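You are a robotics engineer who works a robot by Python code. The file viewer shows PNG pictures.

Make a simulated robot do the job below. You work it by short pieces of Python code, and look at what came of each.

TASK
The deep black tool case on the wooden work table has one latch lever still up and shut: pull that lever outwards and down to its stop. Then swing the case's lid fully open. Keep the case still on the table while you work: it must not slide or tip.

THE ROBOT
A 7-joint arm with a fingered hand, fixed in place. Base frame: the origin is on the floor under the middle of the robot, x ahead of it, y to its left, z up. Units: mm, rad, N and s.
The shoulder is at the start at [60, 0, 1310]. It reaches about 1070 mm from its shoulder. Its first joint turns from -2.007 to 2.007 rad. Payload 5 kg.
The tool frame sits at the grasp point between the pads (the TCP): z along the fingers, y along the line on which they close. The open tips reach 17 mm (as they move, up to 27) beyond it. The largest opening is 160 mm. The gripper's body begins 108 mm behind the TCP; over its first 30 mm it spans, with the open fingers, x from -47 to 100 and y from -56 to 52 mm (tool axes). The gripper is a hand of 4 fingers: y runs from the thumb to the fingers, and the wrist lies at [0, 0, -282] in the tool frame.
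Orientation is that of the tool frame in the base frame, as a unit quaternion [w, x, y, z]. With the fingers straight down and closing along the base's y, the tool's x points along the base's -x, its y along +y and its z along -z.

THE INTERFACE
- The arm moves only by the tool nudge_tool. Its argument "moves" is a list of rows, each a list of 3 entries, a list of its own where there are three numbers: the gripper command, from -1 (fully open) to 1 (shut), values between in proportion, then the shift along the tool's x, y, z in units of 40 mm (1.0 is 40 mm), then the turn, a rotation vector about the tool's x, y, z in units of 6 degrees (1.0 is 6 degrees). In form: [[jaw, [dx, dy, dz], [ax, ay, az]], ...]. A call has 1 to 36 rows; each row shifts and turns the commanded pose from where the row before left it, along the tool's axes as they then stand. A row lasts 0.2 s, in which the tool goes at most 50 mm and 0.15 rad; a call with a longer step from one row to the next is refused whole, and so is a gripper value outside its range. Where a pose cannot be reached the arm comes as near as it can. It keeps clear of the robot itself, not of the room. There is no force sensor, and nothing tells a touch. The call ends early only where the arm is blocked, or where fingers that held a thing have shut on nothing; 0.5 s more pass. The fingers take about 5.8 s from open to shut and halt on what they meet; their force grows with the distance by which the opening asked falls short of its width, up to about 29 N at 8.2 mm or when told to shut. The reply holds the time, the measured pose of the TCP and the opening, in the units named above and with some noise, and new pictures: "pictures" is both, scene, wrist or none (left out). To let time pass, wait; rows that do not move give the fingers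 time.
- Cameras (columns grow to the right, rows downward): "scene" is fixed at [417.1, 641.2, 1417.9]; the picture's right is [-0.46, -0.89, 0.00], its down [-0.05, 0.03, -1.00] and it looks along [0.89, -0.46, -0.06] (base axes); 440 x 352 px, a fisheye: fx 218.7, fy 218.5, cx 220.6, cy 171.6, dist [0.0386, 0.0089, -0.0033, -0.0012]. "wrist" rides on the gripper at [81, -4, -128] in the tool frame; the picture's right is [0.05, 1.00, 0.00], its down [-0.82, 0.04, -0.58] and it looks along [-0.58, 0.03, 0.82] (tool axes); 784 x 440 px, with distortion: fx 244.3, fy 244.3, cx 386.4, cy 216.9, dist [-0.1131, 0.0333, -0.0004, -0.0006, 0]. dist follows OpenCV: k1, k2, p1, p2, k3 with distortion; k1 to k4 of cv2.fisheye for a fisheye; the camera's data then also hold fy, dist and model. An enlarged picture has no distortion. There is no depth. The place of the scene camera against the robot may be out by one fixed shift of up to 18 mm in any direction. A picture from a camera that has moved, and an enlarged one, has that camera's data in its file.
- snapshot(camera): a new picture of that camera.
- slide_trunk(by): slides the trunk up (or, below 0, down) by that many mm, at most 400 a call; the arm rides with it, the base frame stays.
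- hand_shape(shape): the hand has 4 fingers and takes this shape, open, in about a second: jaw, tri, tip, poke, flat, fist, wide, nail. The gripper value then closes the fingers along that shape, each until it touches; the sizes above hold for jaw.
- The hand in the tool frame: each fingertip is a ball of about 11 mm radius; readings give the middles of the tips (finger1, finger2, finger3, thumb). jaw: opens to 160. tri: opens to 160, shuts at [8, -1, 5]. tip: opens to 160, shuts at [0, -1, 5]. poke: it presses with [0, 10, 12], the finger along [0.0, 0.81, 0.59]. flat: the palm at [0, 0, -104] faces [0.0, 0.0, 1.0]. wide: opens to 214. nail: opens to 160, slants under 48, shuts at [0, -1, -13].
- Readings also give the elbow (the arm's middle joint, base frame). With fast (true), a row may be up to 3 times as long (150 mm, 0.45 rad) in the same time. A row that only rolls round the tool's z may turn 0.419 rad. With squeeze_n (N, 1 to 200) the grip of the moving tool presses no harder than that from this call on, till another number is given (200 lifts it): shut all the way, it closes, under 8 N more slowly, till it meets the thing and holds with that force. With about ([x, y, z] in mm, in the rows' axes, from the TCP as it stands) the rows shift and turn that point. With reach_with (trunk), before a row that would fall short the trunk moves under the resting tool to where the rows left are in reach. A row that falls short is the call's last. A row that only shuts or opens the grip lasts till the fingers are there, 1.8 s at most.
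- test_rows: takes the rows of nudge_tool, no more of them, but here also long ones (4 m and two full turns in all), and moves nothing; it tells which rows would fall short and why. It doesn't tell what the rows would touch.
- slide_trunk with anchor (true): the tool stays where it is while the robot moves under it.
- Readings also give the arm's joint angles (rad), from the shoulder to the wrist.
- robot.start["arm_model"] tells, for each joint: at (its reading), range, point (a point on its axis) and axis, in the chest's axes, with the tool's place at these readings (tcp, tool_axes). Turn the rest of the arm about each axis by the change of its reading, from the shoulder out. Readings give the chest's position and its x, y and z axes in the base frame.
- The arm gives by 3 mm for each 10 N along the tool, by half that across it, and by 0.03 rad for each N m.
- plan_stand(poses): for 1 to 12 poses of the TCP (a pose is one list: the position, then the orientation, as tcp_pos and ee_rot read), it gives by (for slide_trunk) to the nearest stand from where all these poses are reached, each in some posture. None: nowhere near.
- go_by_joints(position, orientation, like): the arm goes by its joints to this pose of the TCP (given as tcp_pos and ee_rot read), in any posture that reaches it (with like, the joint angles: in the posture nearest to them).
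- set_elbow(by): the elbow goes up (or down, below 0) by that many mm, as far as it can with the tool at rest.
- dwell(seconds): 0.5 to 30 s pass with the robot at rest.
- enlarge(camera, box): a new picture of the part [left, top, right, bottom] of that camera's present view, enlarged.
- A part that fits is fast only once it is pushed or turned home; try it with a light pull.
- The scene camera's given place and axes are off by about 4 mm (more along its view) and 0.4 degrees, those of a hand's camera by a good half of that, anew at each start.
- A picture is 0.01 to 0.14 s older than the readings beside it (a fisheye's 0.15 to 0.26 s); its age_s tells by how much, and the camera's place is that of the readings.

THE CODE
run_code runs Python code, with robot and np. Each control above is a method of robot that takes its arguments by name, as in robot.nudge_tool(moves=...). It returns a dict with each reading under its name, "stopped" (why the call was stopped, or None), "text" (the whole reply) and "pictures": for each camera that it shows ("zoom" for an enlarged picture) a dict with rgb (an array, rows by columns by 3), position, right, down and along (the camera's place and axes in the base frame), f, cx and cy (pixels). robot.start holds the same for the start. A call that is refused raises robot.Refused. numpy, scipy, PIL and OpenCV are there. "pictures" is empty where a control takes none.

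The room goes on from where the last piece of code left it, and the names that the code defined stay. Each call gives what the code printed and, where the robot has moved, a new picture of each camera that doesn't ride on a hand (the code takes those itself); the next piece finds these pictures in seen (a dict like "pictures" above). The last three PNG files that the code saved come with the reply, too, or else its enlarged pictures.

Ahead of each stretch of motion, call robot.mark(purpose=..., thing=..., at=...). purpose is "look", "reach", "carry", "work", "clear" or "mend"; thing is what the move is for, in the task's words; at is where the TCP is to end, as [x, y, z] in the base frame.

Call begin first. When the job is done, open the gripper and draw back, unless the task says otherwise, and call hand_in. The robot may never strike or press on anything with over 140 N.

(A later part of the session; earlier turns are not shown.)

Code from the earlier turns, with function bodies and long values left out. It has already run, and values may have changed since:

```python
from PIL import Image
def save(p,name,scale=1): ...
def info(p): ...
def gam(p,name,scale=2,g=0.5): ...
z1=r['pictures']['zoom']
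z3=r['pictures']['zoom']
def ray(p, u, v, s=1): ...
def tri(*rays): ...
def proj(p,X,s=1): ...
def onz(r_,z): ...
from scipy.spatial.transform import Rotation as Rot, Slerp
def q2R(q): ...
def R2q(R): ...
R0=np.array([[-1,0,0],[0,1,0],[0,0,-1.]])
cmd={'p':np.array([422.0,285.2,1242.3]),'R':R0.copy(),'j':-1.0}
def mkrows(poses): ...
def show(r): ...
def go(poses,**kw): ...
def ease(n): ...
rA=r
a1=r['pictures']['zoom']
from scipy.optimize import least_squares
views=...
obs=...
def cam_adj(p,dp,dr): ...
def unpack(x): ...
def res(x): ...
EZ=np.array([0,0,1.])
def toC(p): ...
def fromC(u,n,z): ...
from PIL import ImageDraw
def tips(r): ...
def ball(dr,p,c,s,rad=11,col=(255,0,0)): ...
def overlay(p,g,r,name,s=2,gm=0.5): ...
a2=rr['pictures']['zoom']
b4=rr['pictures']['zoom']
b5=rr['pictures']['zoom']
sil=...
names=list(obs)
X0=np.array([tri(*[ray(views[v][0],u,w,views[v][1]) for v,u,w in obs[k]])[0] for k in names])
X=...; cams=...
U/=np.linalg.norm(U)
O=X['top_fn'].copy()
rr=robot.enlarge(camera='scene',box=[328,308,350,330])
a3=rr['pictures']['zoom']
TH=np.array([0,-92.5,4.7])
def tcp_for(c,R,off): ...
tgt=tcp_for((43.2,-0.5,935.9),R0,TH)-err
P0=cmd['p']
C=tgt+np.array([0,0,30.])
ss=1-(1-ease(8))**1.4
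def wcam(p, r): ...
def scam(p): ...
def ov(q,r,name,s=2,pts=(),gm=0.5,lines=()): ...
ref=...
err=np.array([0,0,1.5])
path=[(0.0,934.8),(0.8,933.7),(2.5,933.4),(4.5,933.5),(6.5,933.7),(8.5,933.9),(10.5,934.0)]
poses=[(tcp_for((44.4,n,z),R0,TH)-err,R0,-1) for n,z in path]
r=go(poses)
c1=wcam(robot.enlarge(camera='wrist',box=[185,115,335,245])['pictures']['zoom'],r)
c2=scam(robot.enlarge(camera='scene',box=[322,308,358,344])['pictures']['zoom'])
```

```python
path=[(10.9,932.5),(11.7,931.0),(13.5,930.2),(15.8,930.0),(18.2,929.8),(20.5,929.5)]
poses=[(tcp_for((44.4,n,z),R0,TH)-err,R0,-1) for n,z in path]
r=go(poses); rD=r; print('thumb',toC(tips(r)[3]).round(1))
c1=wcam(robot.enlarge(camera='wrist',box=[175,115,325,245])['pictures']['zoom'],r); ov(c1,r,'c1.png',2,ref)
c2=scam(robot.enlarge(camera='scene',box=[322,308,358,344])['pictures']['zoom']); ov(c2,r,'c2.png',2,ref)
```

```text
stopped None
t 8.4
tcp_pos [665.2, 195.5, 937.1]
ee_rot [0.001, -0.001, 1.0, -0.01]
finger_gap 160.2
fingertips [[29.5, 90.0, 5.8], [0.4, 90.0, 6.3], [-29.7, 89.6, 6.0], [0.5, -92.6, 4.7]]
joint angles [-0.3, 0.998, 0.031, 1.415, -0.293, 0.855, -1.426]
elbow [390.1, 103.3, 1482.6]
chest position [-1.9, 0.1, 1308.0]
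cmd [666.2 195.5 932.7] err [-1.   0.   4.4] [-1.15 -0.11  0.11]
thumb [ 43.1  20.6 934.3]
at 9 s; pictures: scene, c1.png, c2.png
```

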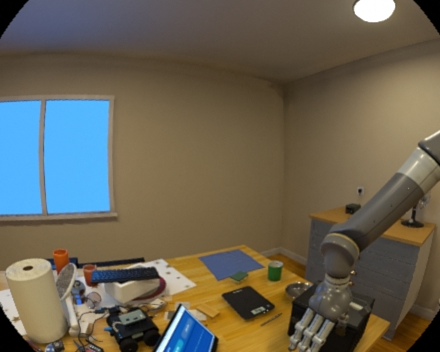

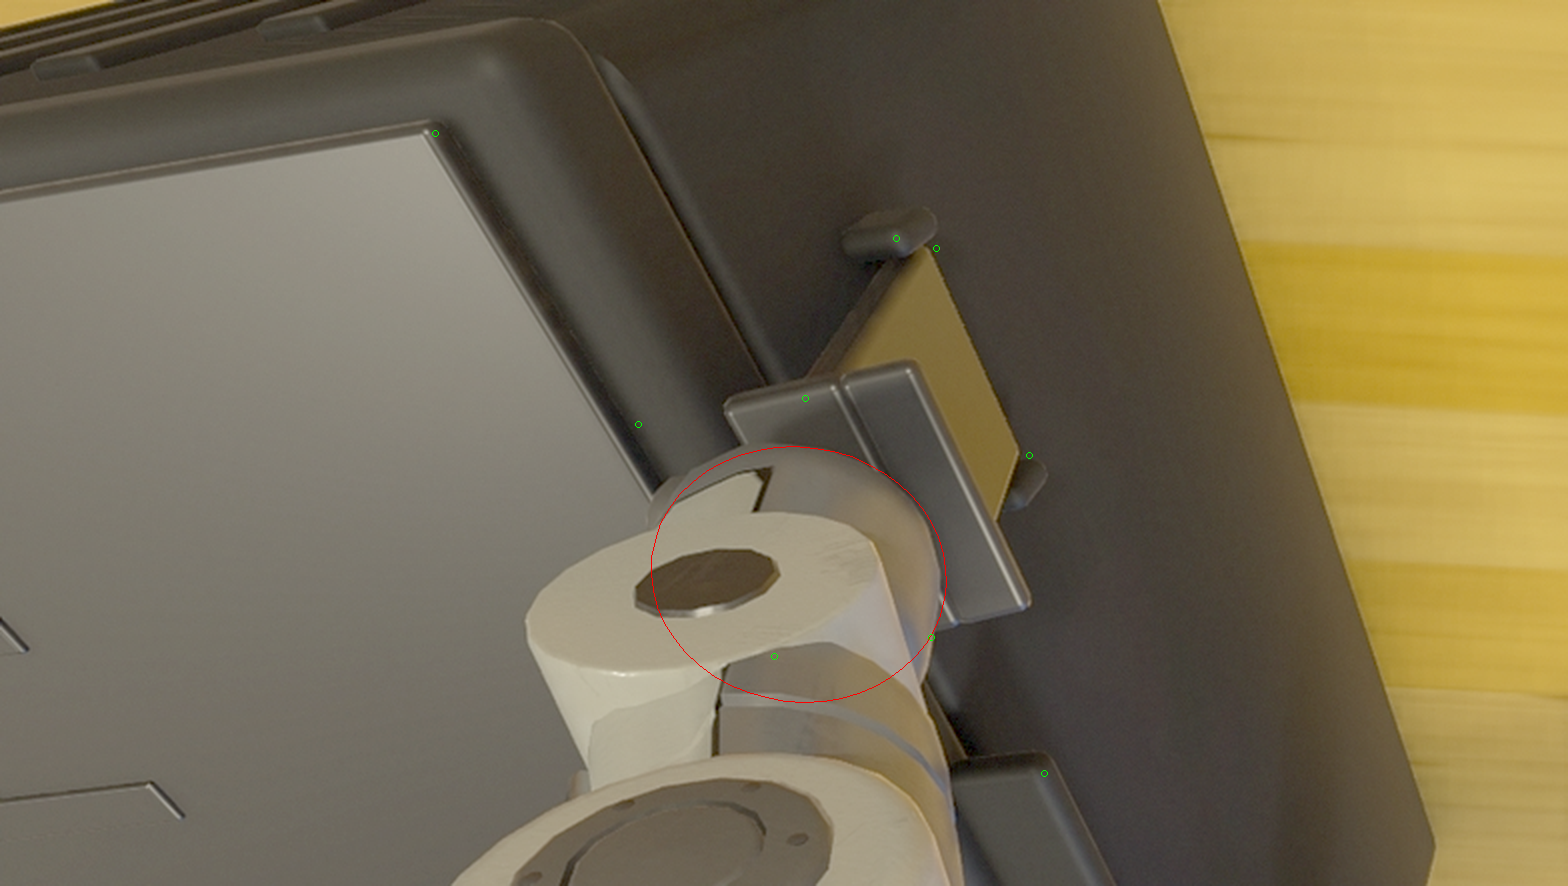

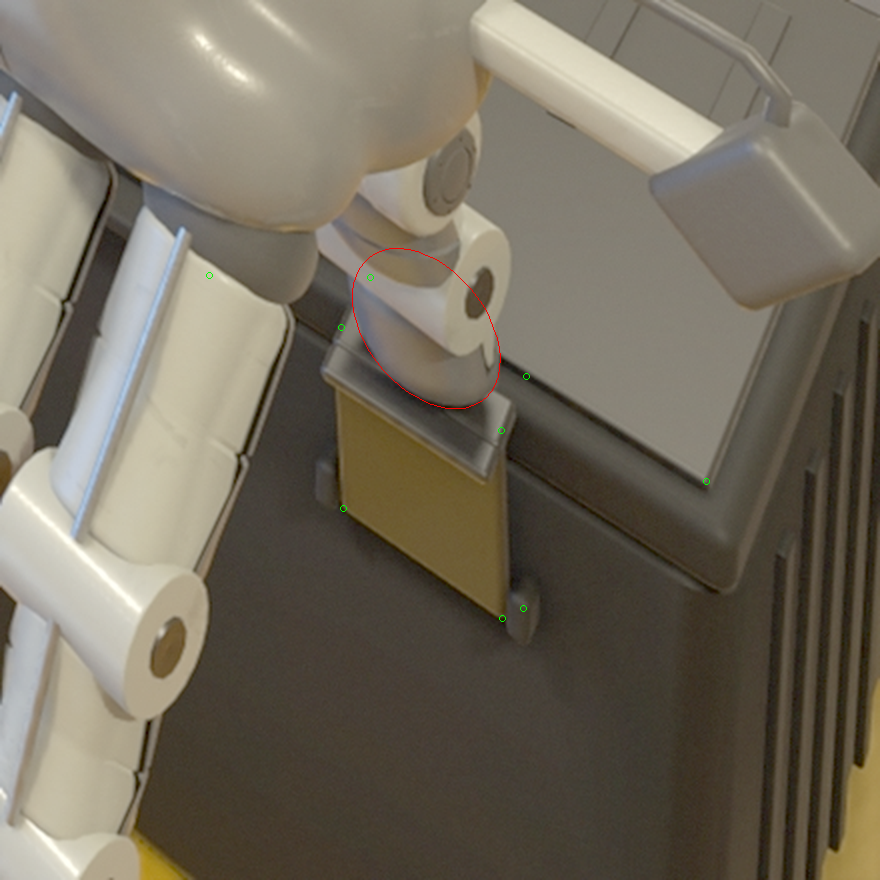

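```python
path=[(23,929.6),(27.3,929.4),(32.5,928.4),(38,926.5),(43.1,923.8),(47.6,920.3),(51.3,916.3),(54.0,912.2),(55.8,908.6),(56.6,906),(57.0,904.5)]
poses=[(tcp_for((44.4,n,z),R0,TH)-err,R0,-1) for n,z in path]
r=go(poses); rE=r; print('thumb',toC(tips(r)[3]).round(1))
def lever(th,u0=28.8,u1=57.5):
    c,s=np.cos(np.radians(th)),np.sin(np.radians(th))
    f=lambda u,a,b: fromC(u,13.3+a*c+b*s,880.3-a*s+b*c)
    return [f(u0,-9.2,43.7),f(u1,-9.2,43.7),f(u1,9.4,43.7),f(u0,9.4,43.7),f(u0,-9.2,43.7)]
L=[lever(80),lever(80,177.2,205.8)]
c1=wcam(robot.enlarge(camera='wrist',box=[150,115,345,300])['pictures']['zoom'],r); ov(c1,r,'c1.png',2,ref,lines=L)
c2=scam(robot.enlarge(camera='scene',box=[320,314,358,352])['pictures']['zoom']); ov(c2,r,'c2.png',2,ref,lines=L)
```

```text
stopped None
t 11.2
tcp_pos [656.8, 233.7, 909.7]
ee_rot [-0.001, 0.001, 1.0, -0.003]
finger_gap 160.0
fingertips [[29.5, 90.0, 5.8], [0.4, 90.0, 6.3], [-29.7, 89.6, 6.0], [0.2, -92.7, 3.7]]
joint angles [-0.349, 1.059, 0.042, 1.374, -0.281, 0.831, -1.367]
elbow [393.7, 122.7, 1463.2]
chest position [-1.8, 0.4, 1308.0]
cmd [658.9 231.2 907.7] err [-2.1  2.5  2. ] [-0.34  0.11 -0.11]
thumb [ 42.4  59.7 906.6]
at 11 s; pictures: scene, c1.png, c2.png
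```

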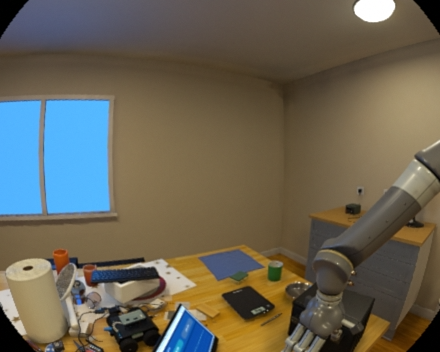

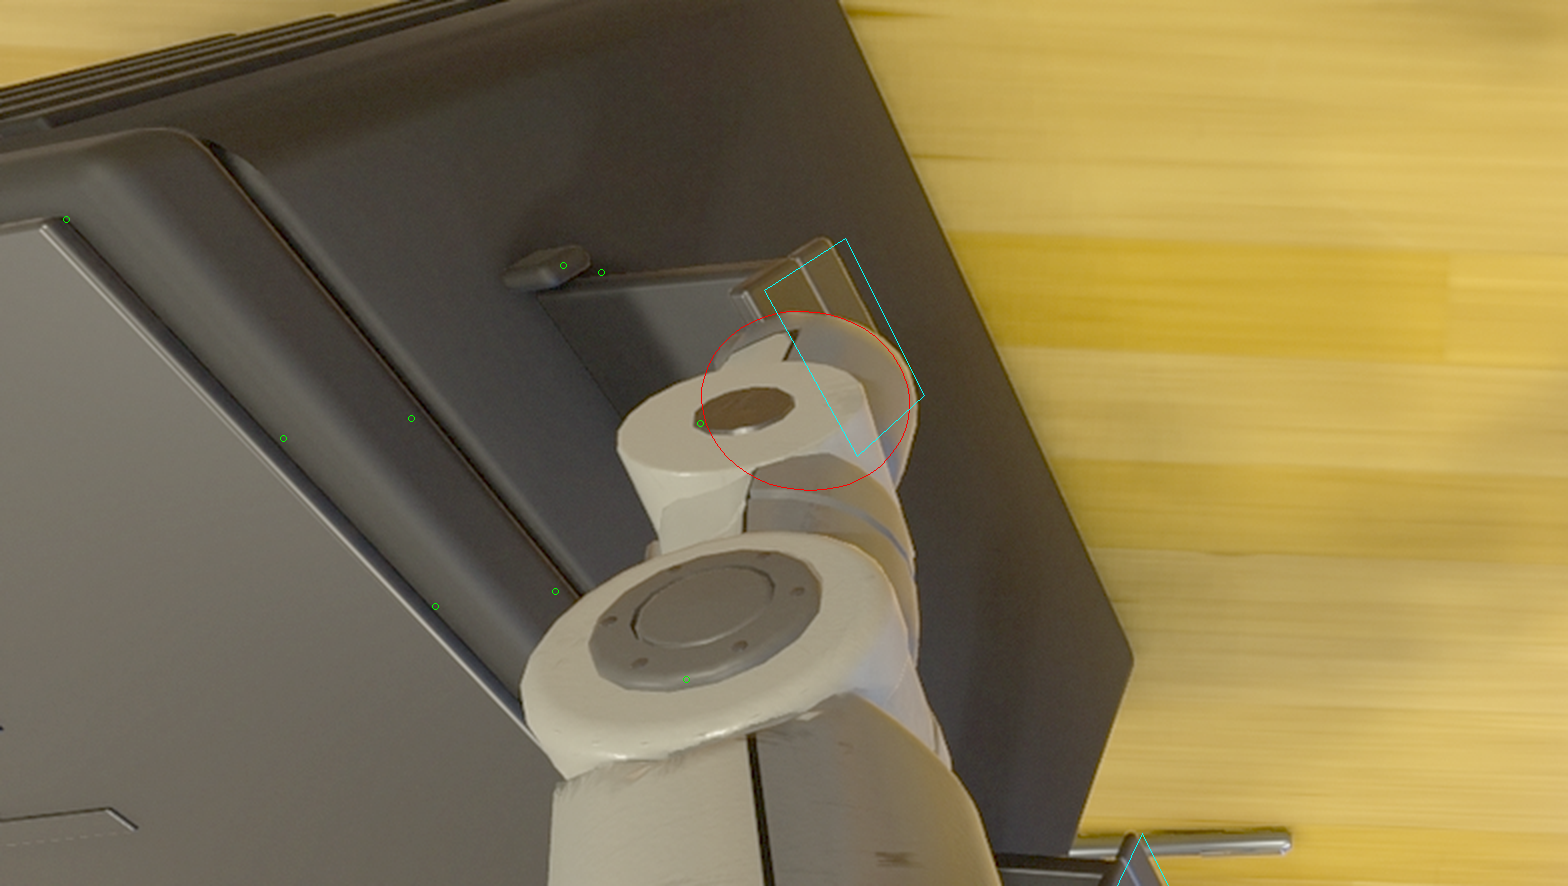

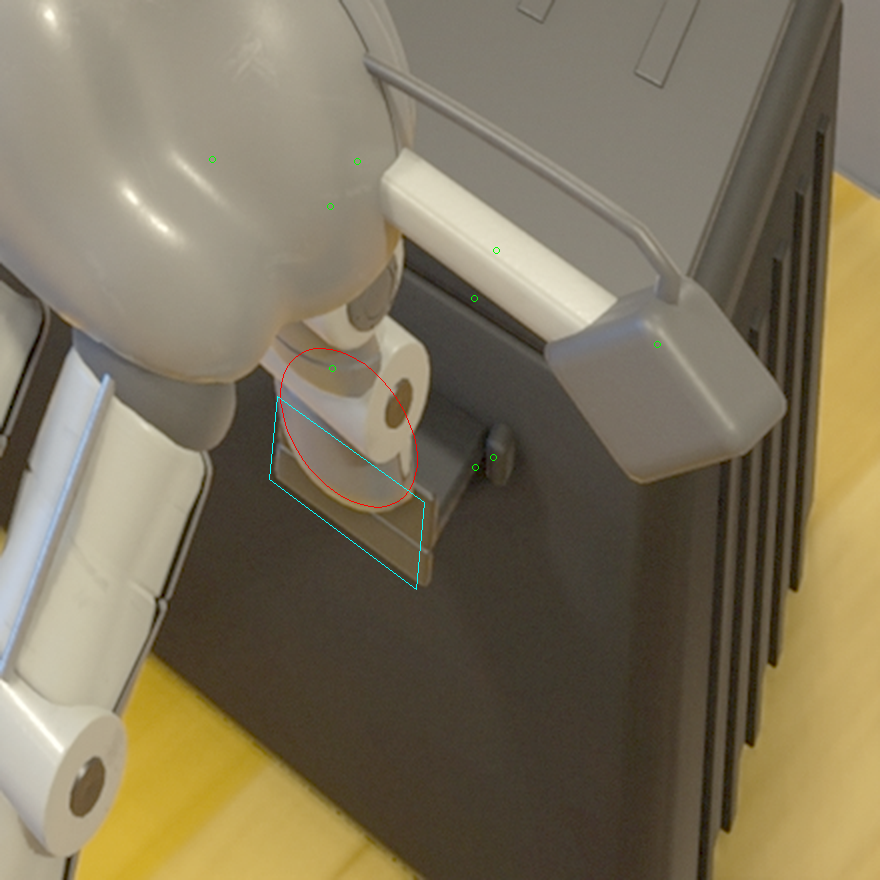

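```python
d1=robot.enlarge(camera='scene',box=[285,275,380,352])['pictures']['zoom']
def ana(a,b,name,s=2.5,crop=None):
    g=lambda p:(255*(p['rgb'].mean(2)/255.)**.5).astype(np.uint8)
    im=Image.fromarray(np.dstack([g(a),g(b),g(b)]))
    if crop: im=im.crop(crop)
    im.resize((int(im.width*s),int(im.height*s)),Image.LANCZOS).save(name)
ana(z1,d1,'d1.png',4,(150,120,440,440))
d2=robot.enlarge(camera='scene',box=[322,310,358,346])['pictures']['zoom']; ana(z3,d2,'d2.png')
c3=wcam(robot.enlarge(camera='wrist',box=[130,150,310,330])['pictures']['zoom'],r); ov(c3,r,'c3.png',2,ref,lines=L)
```

```text
at 11 s; pictures: d1.png, d2.png, c3.png
```

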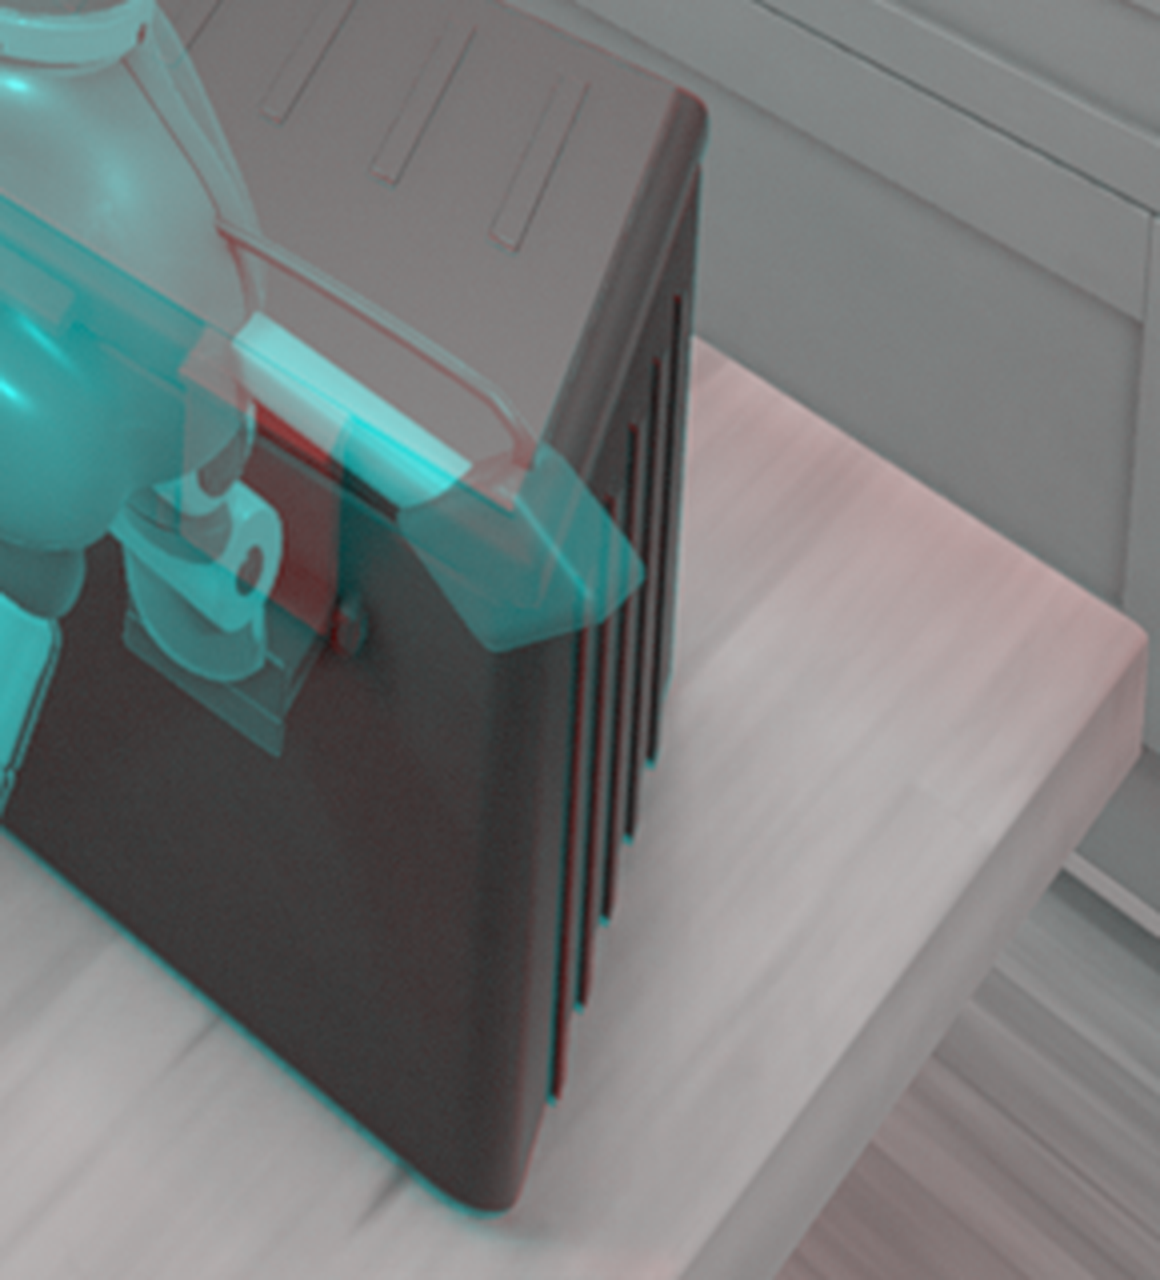

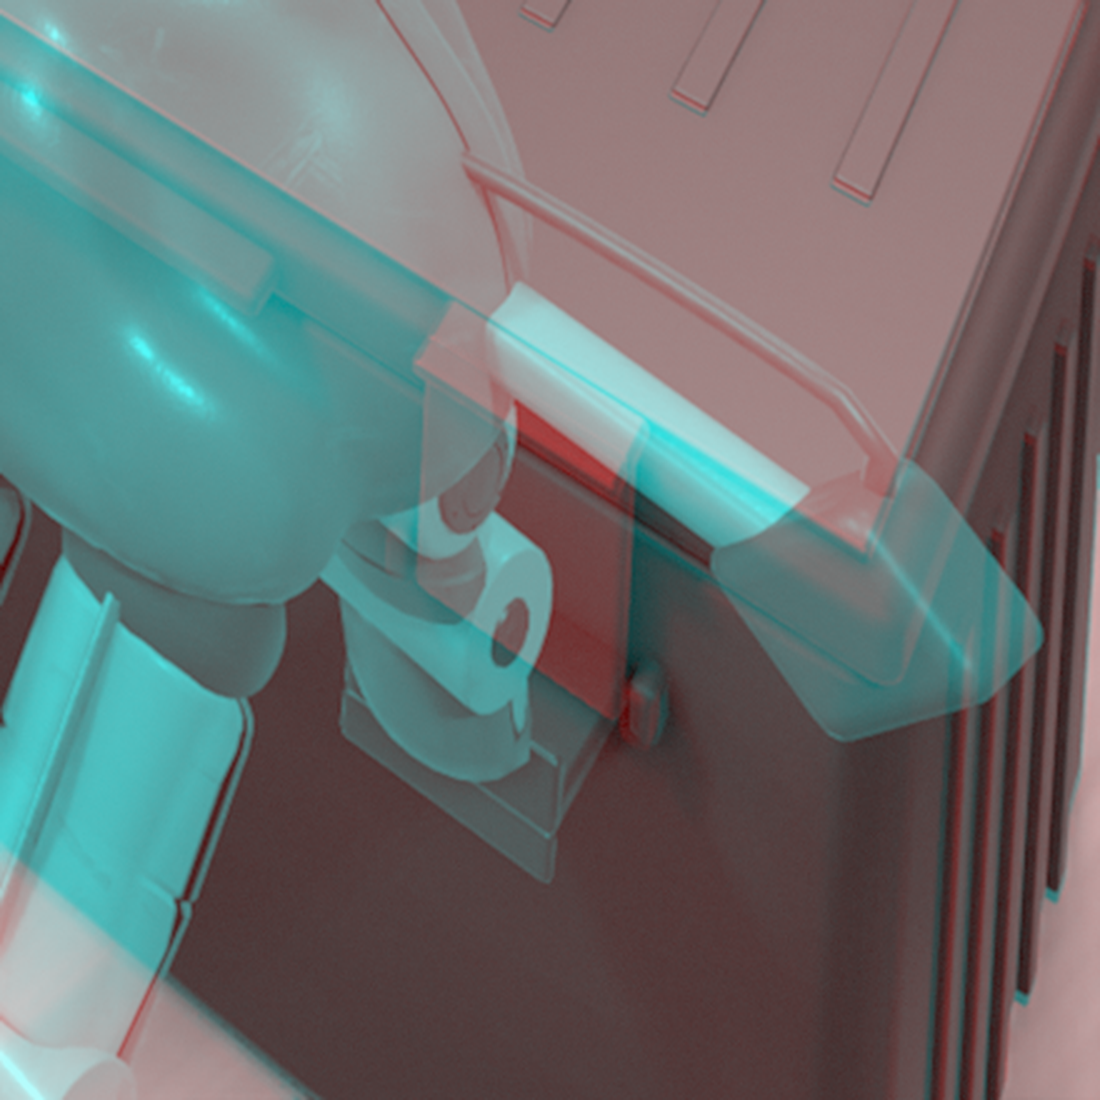

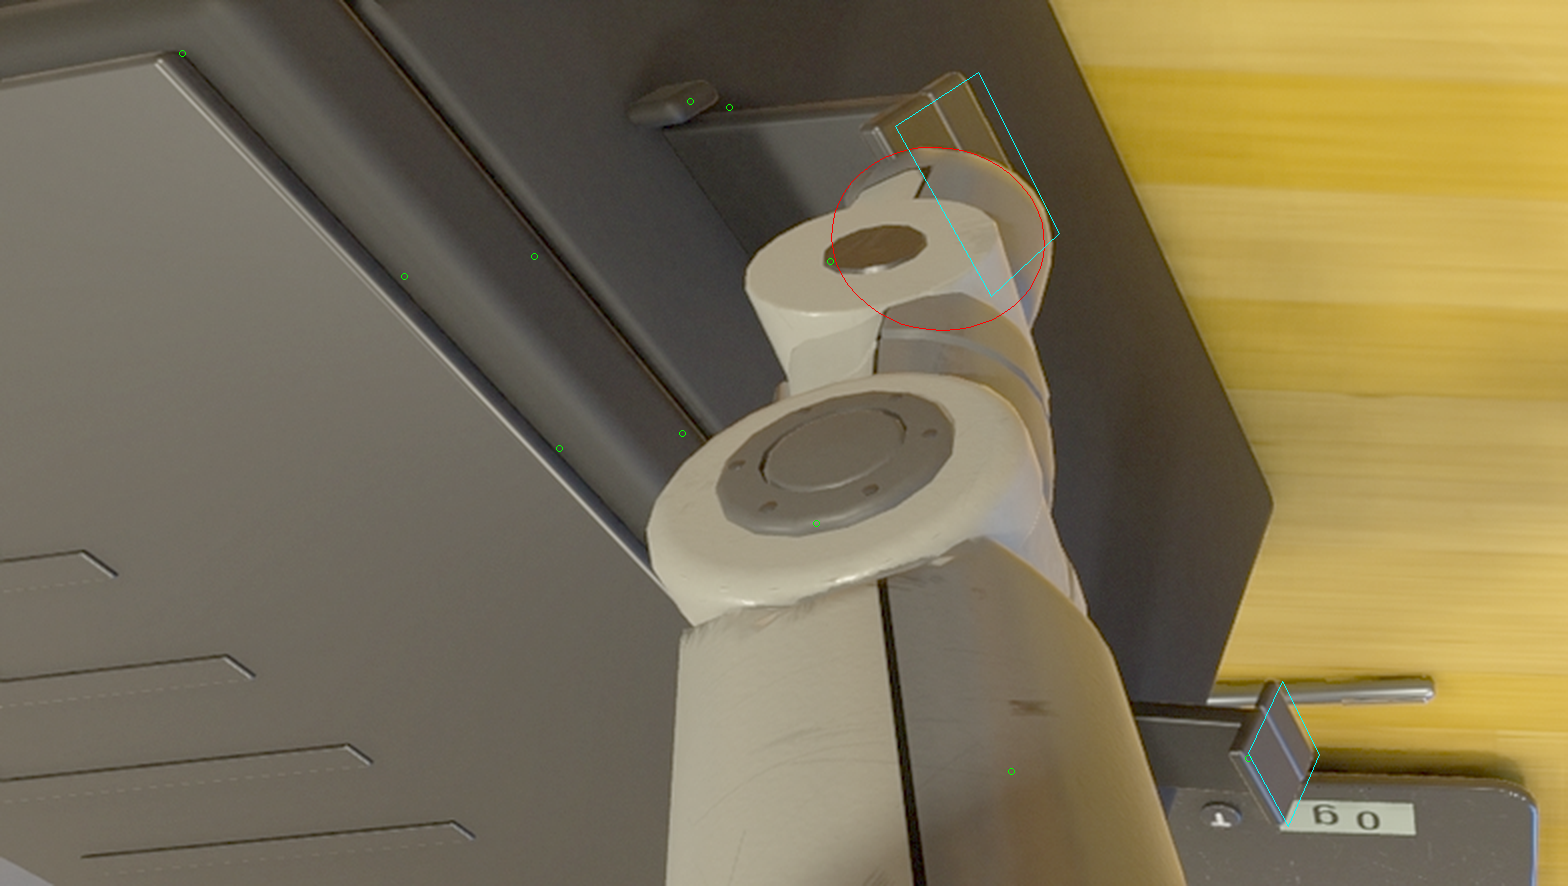

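```python
sd2=scam(d2)
pts={}
for k,(s_,w_) in dict(hook_in=((557,763),(741,293)),tab_on=((548,881),(826,243)),seam=((552,836),(797,261)),lug=((648,704),(547,268))).items():
    x,e=tri(ray(sd2,*s_,2.5),ray(c1,*w_,2)); pts[k]=toC(x); print(k,toC(x).round(1),e)
def onu(r_,u):
    o,d=r_; t=(u-(o-O)@U)/(d@U); return toC(o+t*d)
def ang(h,t,l):
    m=(h+t)/2-l; return np.degrees(np.arctan2(m[1],m[2])),np.hypot(m[1],m[2]),np.degrees(np.arctan2(-(t-h)[2],(t-h)[1]))
print(ang(pts['hook_in'],pts['tab_on'],pts['lug']))
print('other',ang(*[toC(X[k]) for k in('o_hook_in','o_tab_on','o_lug_n')]))
print('shut',ang(*[toC(X[k]) for k in('hook_in','tab_on','lug_n')]))
e0=robot.enlarge(camera='scene',box=[328,324,350,346])['pictures']['zoom']; gam(e0,'e0.png',2.5)
```

```text
hook_in [ 28.6  50.7 895.8] [0.5, 0.5]
tab_on [ 28.1  55.4 879.4] [0.7, 0.7]
seam [ 27.9  54.6 886.7] [0.6, 0.6]
lug [ 26.1   7.4 877.3] [0.4, 0.4]
(np.float64(77.27745101106491), np.float64(46.76926267095862), np.float64(74.04592113121566))
other (np.float64(78.98728297985171), np.float64(44.59211016398826), np.float64(81.87867942221779))
shut (np.float64(1.0814507526508477), np.float64(43.83453747705015), np.float64(-0.34714826161718276))
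at 11 s; pictures: e0.png
```

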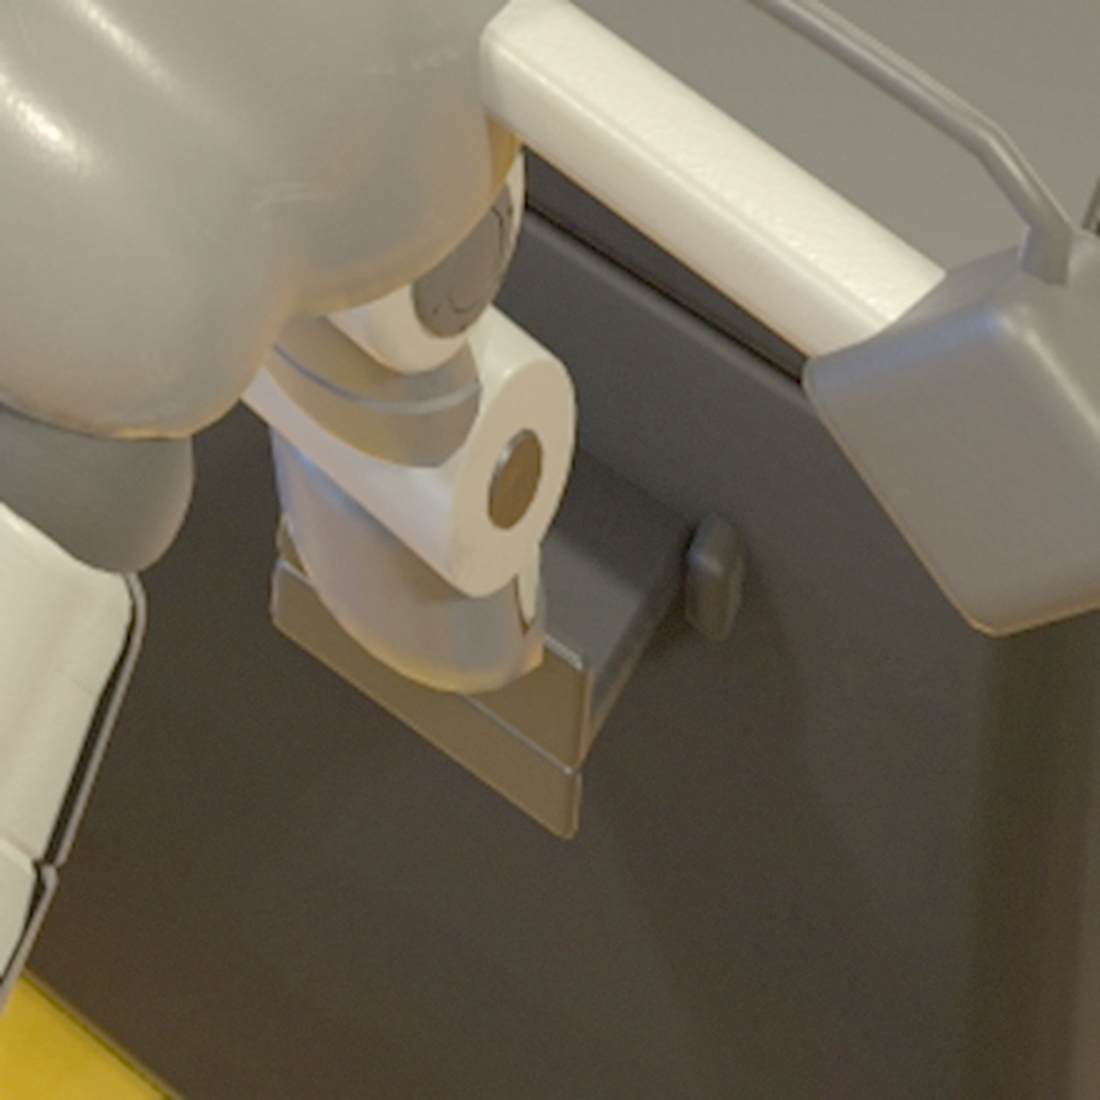

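```python
path=[(58.9,903.6),(60.1,902.0),(60.7,900.6)]
poses=[(tcp_for((44.0,n,z),R0,TH)-err,R0,-1) for n,z in path]
r=go(poses); rF=r; print('thumb',toC(tips(r)[3]).round(1))
c1=wcam(robot.enlarge(camera='wrist',box=[130,130,310,320])['pictures']['zoom'],r); ov(c1,r,'c1.png',2,ref,lines=L)
e1=robot.enlarge(camera='scene',box=[328,324,350,346])['pictures']['zoom']; gam(e1,'e1.png',2.5); ana(e0,e1,'e01.png')
```

```text
stopped None
t 12.3
tcp_pos [655.4, 236.9, 907.8]
ee_rot [0.0, 0.0, 1.0, -0.007]
finger_gap 160.1
fingertips [[29.5, 90.0, 5.8], [0.4, 90.0, 6.3], [-29.7, 89.6, 6.0], [-0.2, -95.0, 3.1]]
joint angles [-0.361, 1.066, 0.037, 1.367, -0.286, 0.831, -1.358]
elbow [394.1, 128.8, 1461.6]
chest position [-1.8, 0.3, 1308.0]
cmd [657.8 234.8 903.8] err [-2.4  2.1  4. ] [-0.8  0.   0. ]
thumb [ 41.7  60.7 906. ]
at 12 s; pictures: scene, c1.png, e1.png, e01.png
```

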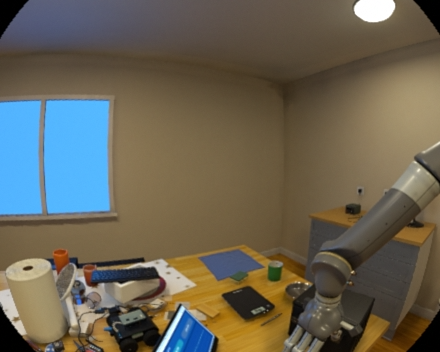

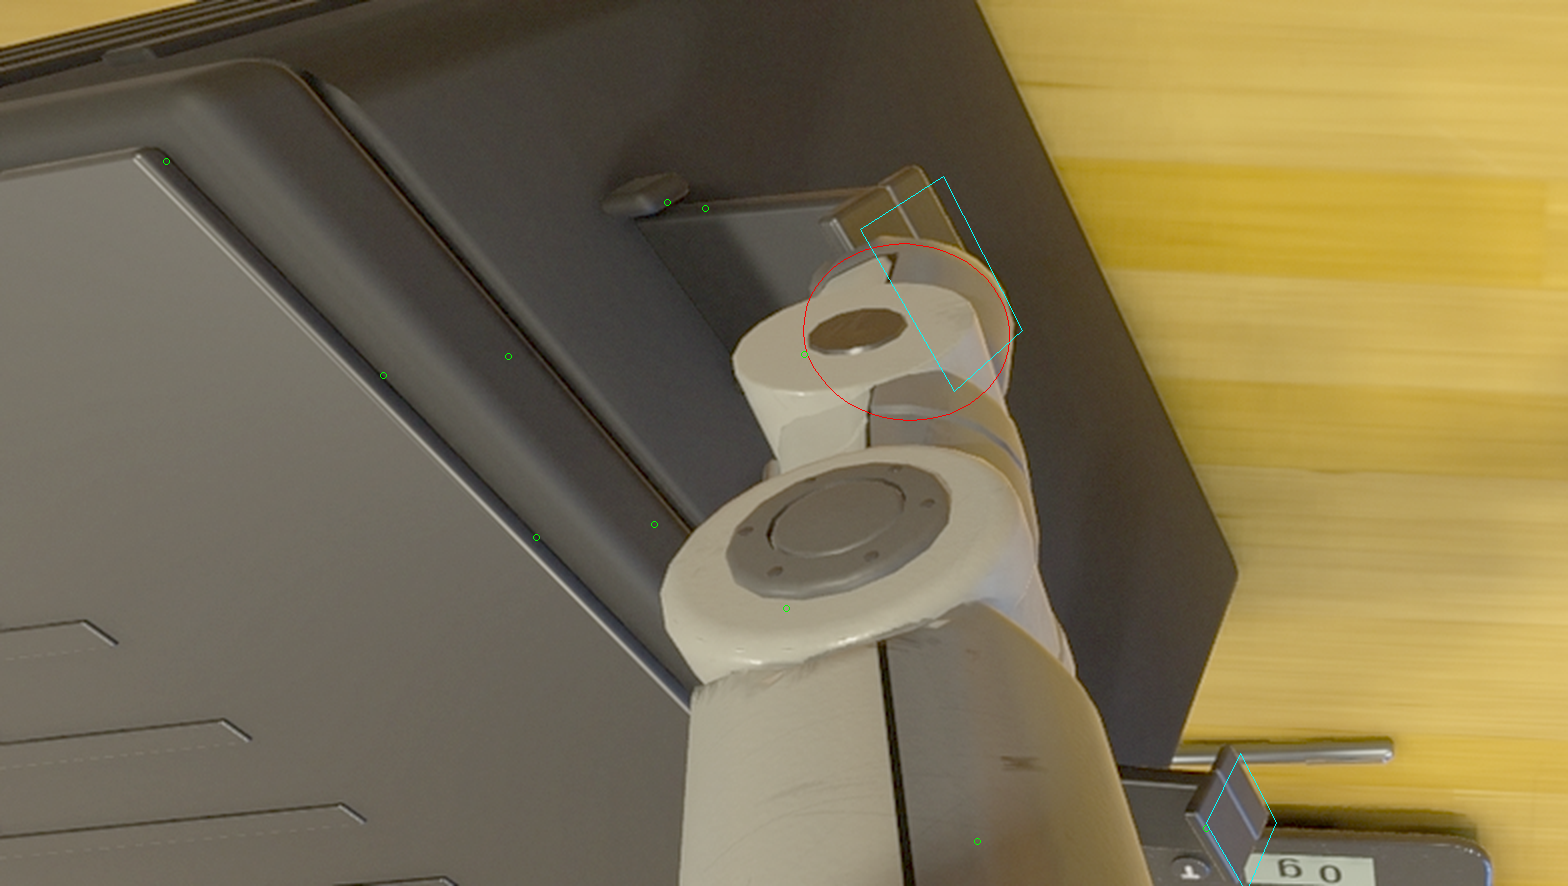

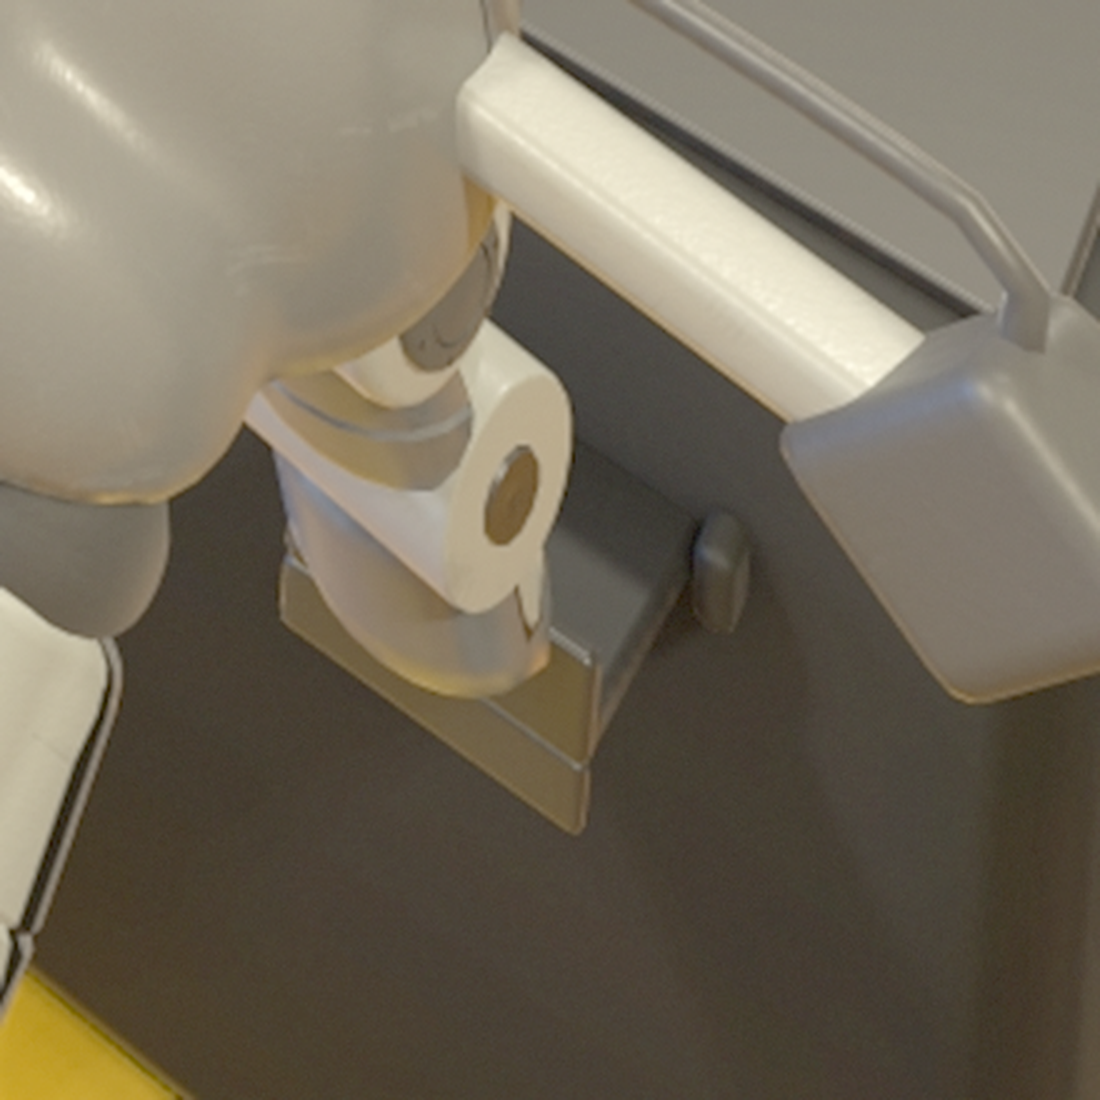

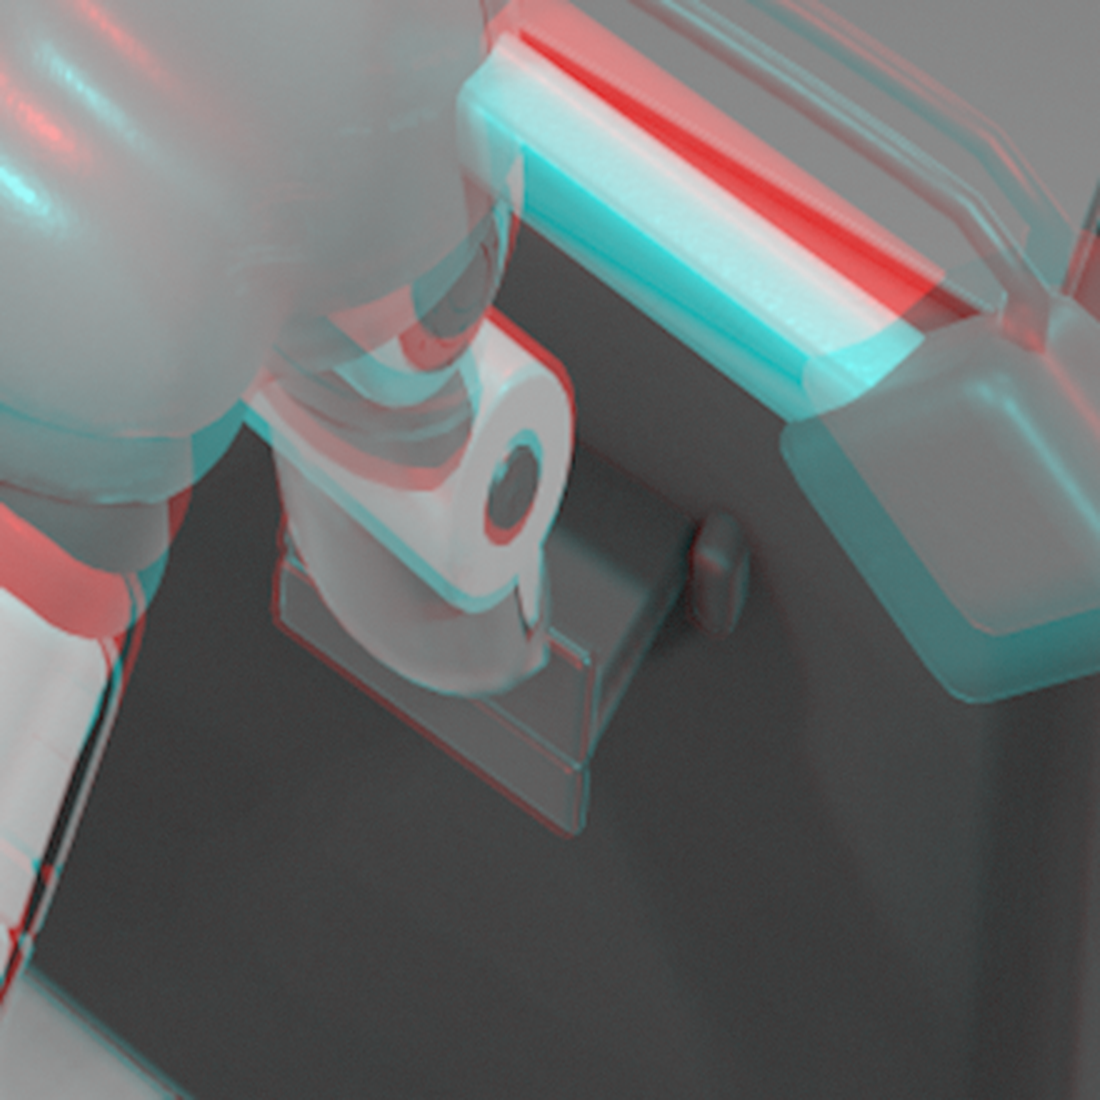

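```python
def Rh(al,Uv=None):
    Uv=U if Uv is None else Uv; Nv=np.array([-Uv[1],Uv[0],0])
    a=np.radians(al); return np.column_stack([-Uv,Nv*np.cos(a)-EZ*np.sin(a),-Nv*np.sin(a)-EZ*np.cos(a)])
def bez(Ps,s):
    Ps=[np.array(p,float) for p in Ps]
    while len(Ps)>1: Ps=[(1-s)*a+s*b for a,b in zip(Ps[:-1],Ps[1:])]
    return Ps[0]
def slerp(Ra,Rb,s): return Ra@Rot.from_rotvec(s*Rot.from_matrix(Ra.T@Rb).as_rotvec()).as_matrix()
sm=lambda t: (lambda x:x*x*(3-2*x))(np.clip(t,0,1))
U2=Rot.from_rotvec([0,0,np.radians(.7)]).apply(U)
R1=Rh(70,U2)
c0=toC(cmd['p']); print(c0)
ctrl=[c0,c0+[0,14,60],(118,120,935),(117.5,50,920)]
n=25; poses=[]
for i in range(1,n+1):
    t=i/n; s=0.5*sm(t)+0.5*(1-(1-t)**2)
    j=-1+1.625*np.clip((i-2)/(n-2),0,1)
    poses.append((fromC(*bez(ctrl,s)),slerp(R0,R1,sm((i-2)/(n-3))),j))
for p,R,j in poses:
    g=(1-j)*80
    print(toC(p).round(0),'thumb',toC(p+R@[0,-13-g/2,6]).round(0),'f1',toC(p+R@[30,11+g/2,8]).round(0),'f3',toC(p+R@[-30,11+g/2,8]).round(0))
trans=poses
H=np.array([-193.,908])
def lidpt(n_,z_,th):
    a=np.radians(th); d=np.array([n_,z_])-H
    return H+[d[0]*np.cos(a)-d[1]*np.sin(a),d[0]*np.sin(a)+d[1]*np.cos(a)]
sw=[(fromC(117.5,*lidpt(18,925,th)),Rh(70-th*0.92,U2),.625) for th in range(0,131,13)]
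t=robot.test_rows(moves=mkrows(trans+sw)); print(t['text'])
```

```text
[ 62.37046538 151.35746523 903.8       ]
[ 63. 153. 911.] thumb [ 44.  62. 905.] f1 [ 51. 248. 903.] f3 [110. 236. 903.]
[ 64. 154. 917.] thumb [ 45.  63. 911.] f1 [ 52. 249. 909.] f3 [111. 237. 909.]
[ 65. 154. 923.] thumb [ 47.  65. 918.] f1 [ 53. 246. 915.] f3 [112. 234. 915.]
[ 67. 153. 928.] thumb [ 50.  68. 925.] f1 [ 54. 243. 918.] f3 [113. 231. 918.]
[ 70. 152. 933.] thumb [ 54.  69. 932.] f1 [ 56. 238. 919.] f3 [115. 227. 920.]
[ 73. 150. 936.] thumb [ 58.  69. 938.] f1 [ 58. 232. 919.] f3 [117. 221. 920.]
[ 77. 147. 938.] thumb [ 63.  69. 945.] f1 [ 61. 225. 918.] f3 [120. 215. 918.]
[ 81. 143. 940.] thumb [ 69.  68. 950.] f1 [ 63. 217. 915.] f3 [123. 207. 916.]
[ 85. 138. 940.] thumb [ 74.  67. 955.] f1 [ 66. 208. 911.] f3 [126. 199. 913.]
[ 90. 133. 940.] thumb [ 80.  65. 960.] f1 [ 69. 197. 907.] f3 [129. 189. 909.]
[ 94. 127. 939.] thumb [ 86.  64. 963.] f1 [ 72. 185. 903.] f3 [132. 178. 905.]
[ 98. 120. 938.] thumb [ 91.  61. 965.] f1 [ 75. 173. 899.] f3 [135. 166. 901.]
[102. 113. 936.] thumb [ 96.  59. 967.] f1 [ 78. 160. 895.] f3 [138. 154. 897.]
[106. 106. 935.] thumb [101.  57. 968.] f1 [ 80. 147. 891.] f3 [140. 142. 893.]
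[109.  98. 933.] thumb [105.  54. 968.] f1 [ 82. 133. 888.] f3 [142. 129. 890.]
[111.  91. 930.] thumb [108.  51. 967.] f1 [ 84. 120. 886.] f3 [144. 117. 887.]
[113.  84. 928.] thumb [111.  49. 965.] f1 [ 85. 107. 884.] f3 [145. 105. 885.]
[115.  77. 927.] thumb [113.  46. 964.] f1 [ 86.  96. 883.] f3 [146.  94. 884.]
[116.  70. 925.] thumb [115.  43. 961.] f1 [ 87.  85. 883.] f3 [147.  84. 884.]
[117.  65. 923.] thumb [116.  41. 959.] f1 [ 87.  75. 884.] f3 [147.  75. 884.]
[117.  60. 922.] thumb [117.  39. 956.] f1 [ 87.  67. 885.] f3 [147.  67. 885.]
[117.  56. 921.] thumb [117.  37. 953.] f1 [ 87.  61. 886.] f3 [147.  61. 886.]
[117.  53. 921.] thumb [118.  35. 950.] f1 [ 87.  56. 888.] f3 [147.  56. 888.]
[118.  51. 920.] thumb [118.  34. 947.] f1 [ 87.  53. 890.] f3 [147.  53. 890.]
[117.  50. 920.] thumb [118.  35. 944.] f1 [ 87.  51. 893.] f3 [147.  52. 893.]
would fall short: row 21, 22, 23, 24, 25, 34, 35, 36 (row 21: the arm is stretched; short by 6.0 mm and 0.052 rad; no clear posture reaches the last pose from here; with reach_with the robot looks for a place from which the rows are in reach)
fingertips at the last pose, as now bent (base frame): [[766.0, -182.0, 1124.0], [796.0, -175.0, 1124.0], [825.0, -169.0, 1124.0], [821.0, -295.0, 985.0]]
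at 12 s; pictures: scene
```

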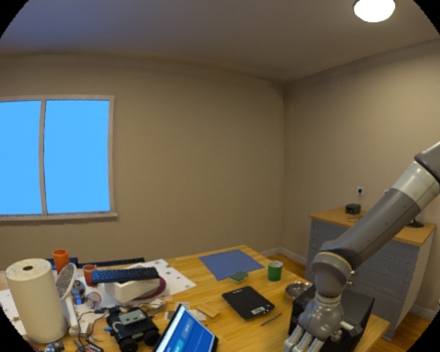

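```python
AM=robot.start['arm_model']; at=np.array(AM['at']); rng=np.array(AM['range']); APt=np.array(AM['point']); AAx=np.array(AM['axis'])
def fk(q,chest):
    p=np.array(AM['tcp'],float); R=np.array(AM['tool_axes']).T
    for i in range(6,-1,-1):
        Q=Rot.from_rotvec(AAx[i]/np.linalg.norm(AAx[i])*(q[i]-at[i])).as_matrix(); p=APt[i]+Q@(p-APt[i]); R=Q@R
    return p+chest,R
print(fk(rF['joint angles'],rF['chest position'])[0],rF['tcp_pos'])
def ik(p,R,q0,chest):
    def f(q):
        a,B=fk(q,chest); return np.r_[a-p,300*Rot.from_matrix(B@R.T).as_rotvec(),3*(q-q0)]
    s=least_squares(f,np.clip(q0,rng[:,0]+1e-3,rng[:,1]-1e-3),bounds=(rng[:,0],rng[:,1])); return s.x,np.linalg.norm(s.fun[:6])
for al,dz in [(60,0),(55,0),(70,-120),(65,-120),(65,-180)]:
    q=np.array(rF['joint angles']); ch=np.array([0,0,1308.+dz]); print(al,dz)
    seq=[(fromC(*bez(ctrl,s)),slerp(R0,Rh(al,U2),s)) for s in np.linspace(0,1,8)]+[(fromC(117.5,*lidpt(18,925,th)),Rh(al-th*(al+20)/110,U2)) for th in range(0,121,15)]
    for i,(p,R) in enumerate(seq):
        q,e=ik(p,R,q,ch)
        if i in(4,7,8,10,12,14,15,16): print('  ',i,q.round(2),round(e,1))
```

```text
[655.00675755 238.1569562  906.43736728] [655.4, 236.9, 907.8]
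60 0
   4 [-0.68  1.29 -0.29  0.97 -0.68  1.37 -1.36] 0.0
   7 [-0.71  1.65 -0.53  0.57 -0.93  1.72 -1.53] 0.1
   8 [-0.7   1.59 -0.52  0.7  -0.92  1.6  -1.47] 0.0
   10 [-0.56  1.11 -0.36  1.15 -0.74  1.25 -1.54] 0.0
   12 [-0.2   0.89 -0.17  1.18 -0.52  1.23 -1.94] 0.0
   14 [ 0.18  1.04 -0.01  0.82 -0.37  1.58 -2.46] 0.1
   15 [ 0.31  1.37 -0.02  0.22 -0.44  2.07 -2.78] 5.4
   16 [ 0.42  1.43  0.06  0.2  -0.37  2.08 -2.87] 42.6
55 0
   4 [-0.66  1.26 -0.27  1.   -0.65  1.32 -1.36] 0.0
   7 [-0.7   1.56 -0.47  0.69 -0.88  1.59 -1.48] 0.0
   8 [-0.68  1.51 -0.47  0.8  -0.87  1.5  -1.44] 0.0
   10 [-0.52  1.08 -0.32  1.16 -0.7   1.23 -1.56] 0.0
   12 [-0.17  0.89 -0.15  1.17 -0.49  1.24 -1.97] 0.0
   14 [ 0.19  1.04  0.    0.8  -0.37  1.6  -2.47] 0.1
   15 [ 0.31  1.37 -0.01  0.22 -0.44  2.07 -2.78] 5.7
   16 [ 0.42  1.43  0.06  0.2  -0.38  2.07 -2.86] 41.8
70 -120
   4 [-0.72  1.14 -0.31  0.99 -0.85  1.6  -1.46] 0.0
   7 [-0.77  1.49 -0.55  0.72 -1.13  1.84 -1.61] 0.0
   8 [-0.76  1.44 -0.54  0.83 -1.12  1.74 -1.55] 0.0
   10 [-0.61  0.98 -0.39  1.13 -0.92  1.48 -1.64] 0.0
   12 [-0.26  0.79 -0.23  1.08 -0.64  1.49 -2.05] 0.0
   14 [ 0.15  0.99 -0.08  0.61 -0.49  1.92 -2.59] 0.1
   15 [ 0.3   1.23 -0.06  0.21 -0.51  2.26 -2.86] 19.3
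   16 [ 0.42  1.29  0.03  0.2  -0.43  2.27 -2.93] 53.9
65 -120
   4 [-0.7   1.11 -0.28  1.02 -0.82  1.55 -1.46] 0.0
   7 [-0.76  1.42 -0.5   0.8  -1.08  1.76 -1.57] 0.0
   8 [-0.74  1.37 -0.5   0.89 -1.08  1.67 -1.52] 0.0
   10 [-0.58  0.95 -0.36  1.14 -0.88  1.46 -1.66] 0.0
   12 [-0.23  0.79 -0.21  1.07 -0.62  1.5  -2.07] 0.0
   14 [ 0.15  1.   -0.07  0.59 -0.49  1.94 -2.61] 0.1
   15 [ 0.3   1.23 -0.05  0.2  -0.52  2.27 -2.86] 19.7
   16 [ 0.42  1.29  0.04  0.2  -0.44  2.27 -2.93] 53.2
65 -180
   4 [-0.69  1.02 -0.26  1.02 -0.88  1.65 -1.53] 0.0
   7 [-0.77  1.3  -0.47  0.88 -1.15  1.78 -1.61] 0.0
   8 [-0.74  1.25 -0.47  0.96 -1.15  1.7  -1.56] 0.0
   10 [-0.56  0.88 -0.34  1.1  -0.94  1.57 -1.76] 0.0
   12 [-0.23  0.76 -0.21  0.96 -0.69  1.67 -2.18] 0.0
   14 [ 0.16  1.1  -0.14  0.23 -0.65  2.32 -2.81] 3.3
   15 [ 0.3   1.15 -0.05  0.2  -0.57  2.35 -2.9 ] 32.1
   16 [ 0.43  1.21  0.04  0.2  -0.48  2.35 -2.95] 62.9
at 12 s; pictures: none, as the robot has not moved
```

```python
def Rhp(al,psi,Uv=None): return Rh(al,Uv)@Rot.from_rotvec([0,-np.radians(psi),0]).as_matrix()
print(Rhp(0,16)[:,2])
R1=Rh(60,U2)
ctrl=[c0,c0+[0,14,60],(118,120,935),(117.5,38,918)]
n=25; trans=[]
for i in range(1,n+1):
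    t=i/n; s=0.5*sm(t)+0.5*(1-(1-t)**2)
    j=-1+1.625*np.clip((i-1)/(n-2),0,1)
    trans.append((fromC(*bez(ctrl,s)),slerp(R0,R1,sm((i-2)/(n-3))),j))
for p,R,j in trans[::3]:
    g=(1-j)*80
    print(toC(p).round(0),'thumb',toC(p+R@[0,-13-g/2,6]).round(0),'f1',toC(p+R@[30,11+g/2,12]).round(0),'f3',toC(p+R@[-30,11+g/2,12]).round(0))
sw=[(fromC(117.5,*lidpt(12,922,th)),Rhp(60-th*0.8,20*sm((th-20)/90),U2),.625) for th in range(0,131,13)]
t=robot.test_rows(moves=mkrows(trans+sw)); print(t['text'])
```

```text
[ 0.27014685  0.05474148 -0.9612617 ]
[ 63. 153. 911.] thumb [ 44.  62. 905.] f1 [ 51. 248. 899.] f3 [110. 236. 899.]
[ 67. 153. 928.] thumb [ 51.  70. 924.] f1 [ 54. 240. 914.] f3 [113. 228. 914.]
[ 77. 146. 938.] thumb [ 64.  71. 943.] f1 [ 60. 222. 916.] f3 [119. 212. 916.]
[ 90. 131. 940.] thumb [ 80.  66. 955.] f1 [ 69. 193. 907.] f3 [128. 185. 909.]
[102. 110. 936.] thumb [ 96.  56. 960.] f1 [ 77. 156. 896.] f3 [137. 150. 898.]
[111.  85. 929.] thumb [109.  44. 959.] f1 [ 84. 115. 887.] f3 [144. 112. 889.]
[116.  62. 923.] thumb [115.  31. 953.] f1 [ 87.  77. 884.] f3 [147.  77. 885.]
[117.  45. 919.] thumb [118.  22. 945.] f1 [ 87.  51. 886.] f3 [147.  51. 886.]
[117.  38. 918.] thumb [118.  19. 939.] f1 [ 87.  40. 889.] f3 [147.  41. 889.]
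would fall short: row 36 (row 36: the arm is stretched; short by 29.0 mm and 0.105 rad; no clear posture reaches the last pose from here; it does with the tool turned by [0.087, -0.367, -0.367] rad about the base axes; with reach_with the robot looks for a place from which the rows are in reach)
fingertips at the last pose, as now bent (base frame): [[766.0, -162.0, 1108.0], [795.0, -163.0, 1115.0], [824.0, -164.0, 1123.0], [822.0, -295.0, 989.0]]
at 12 s; pictures: scene
```

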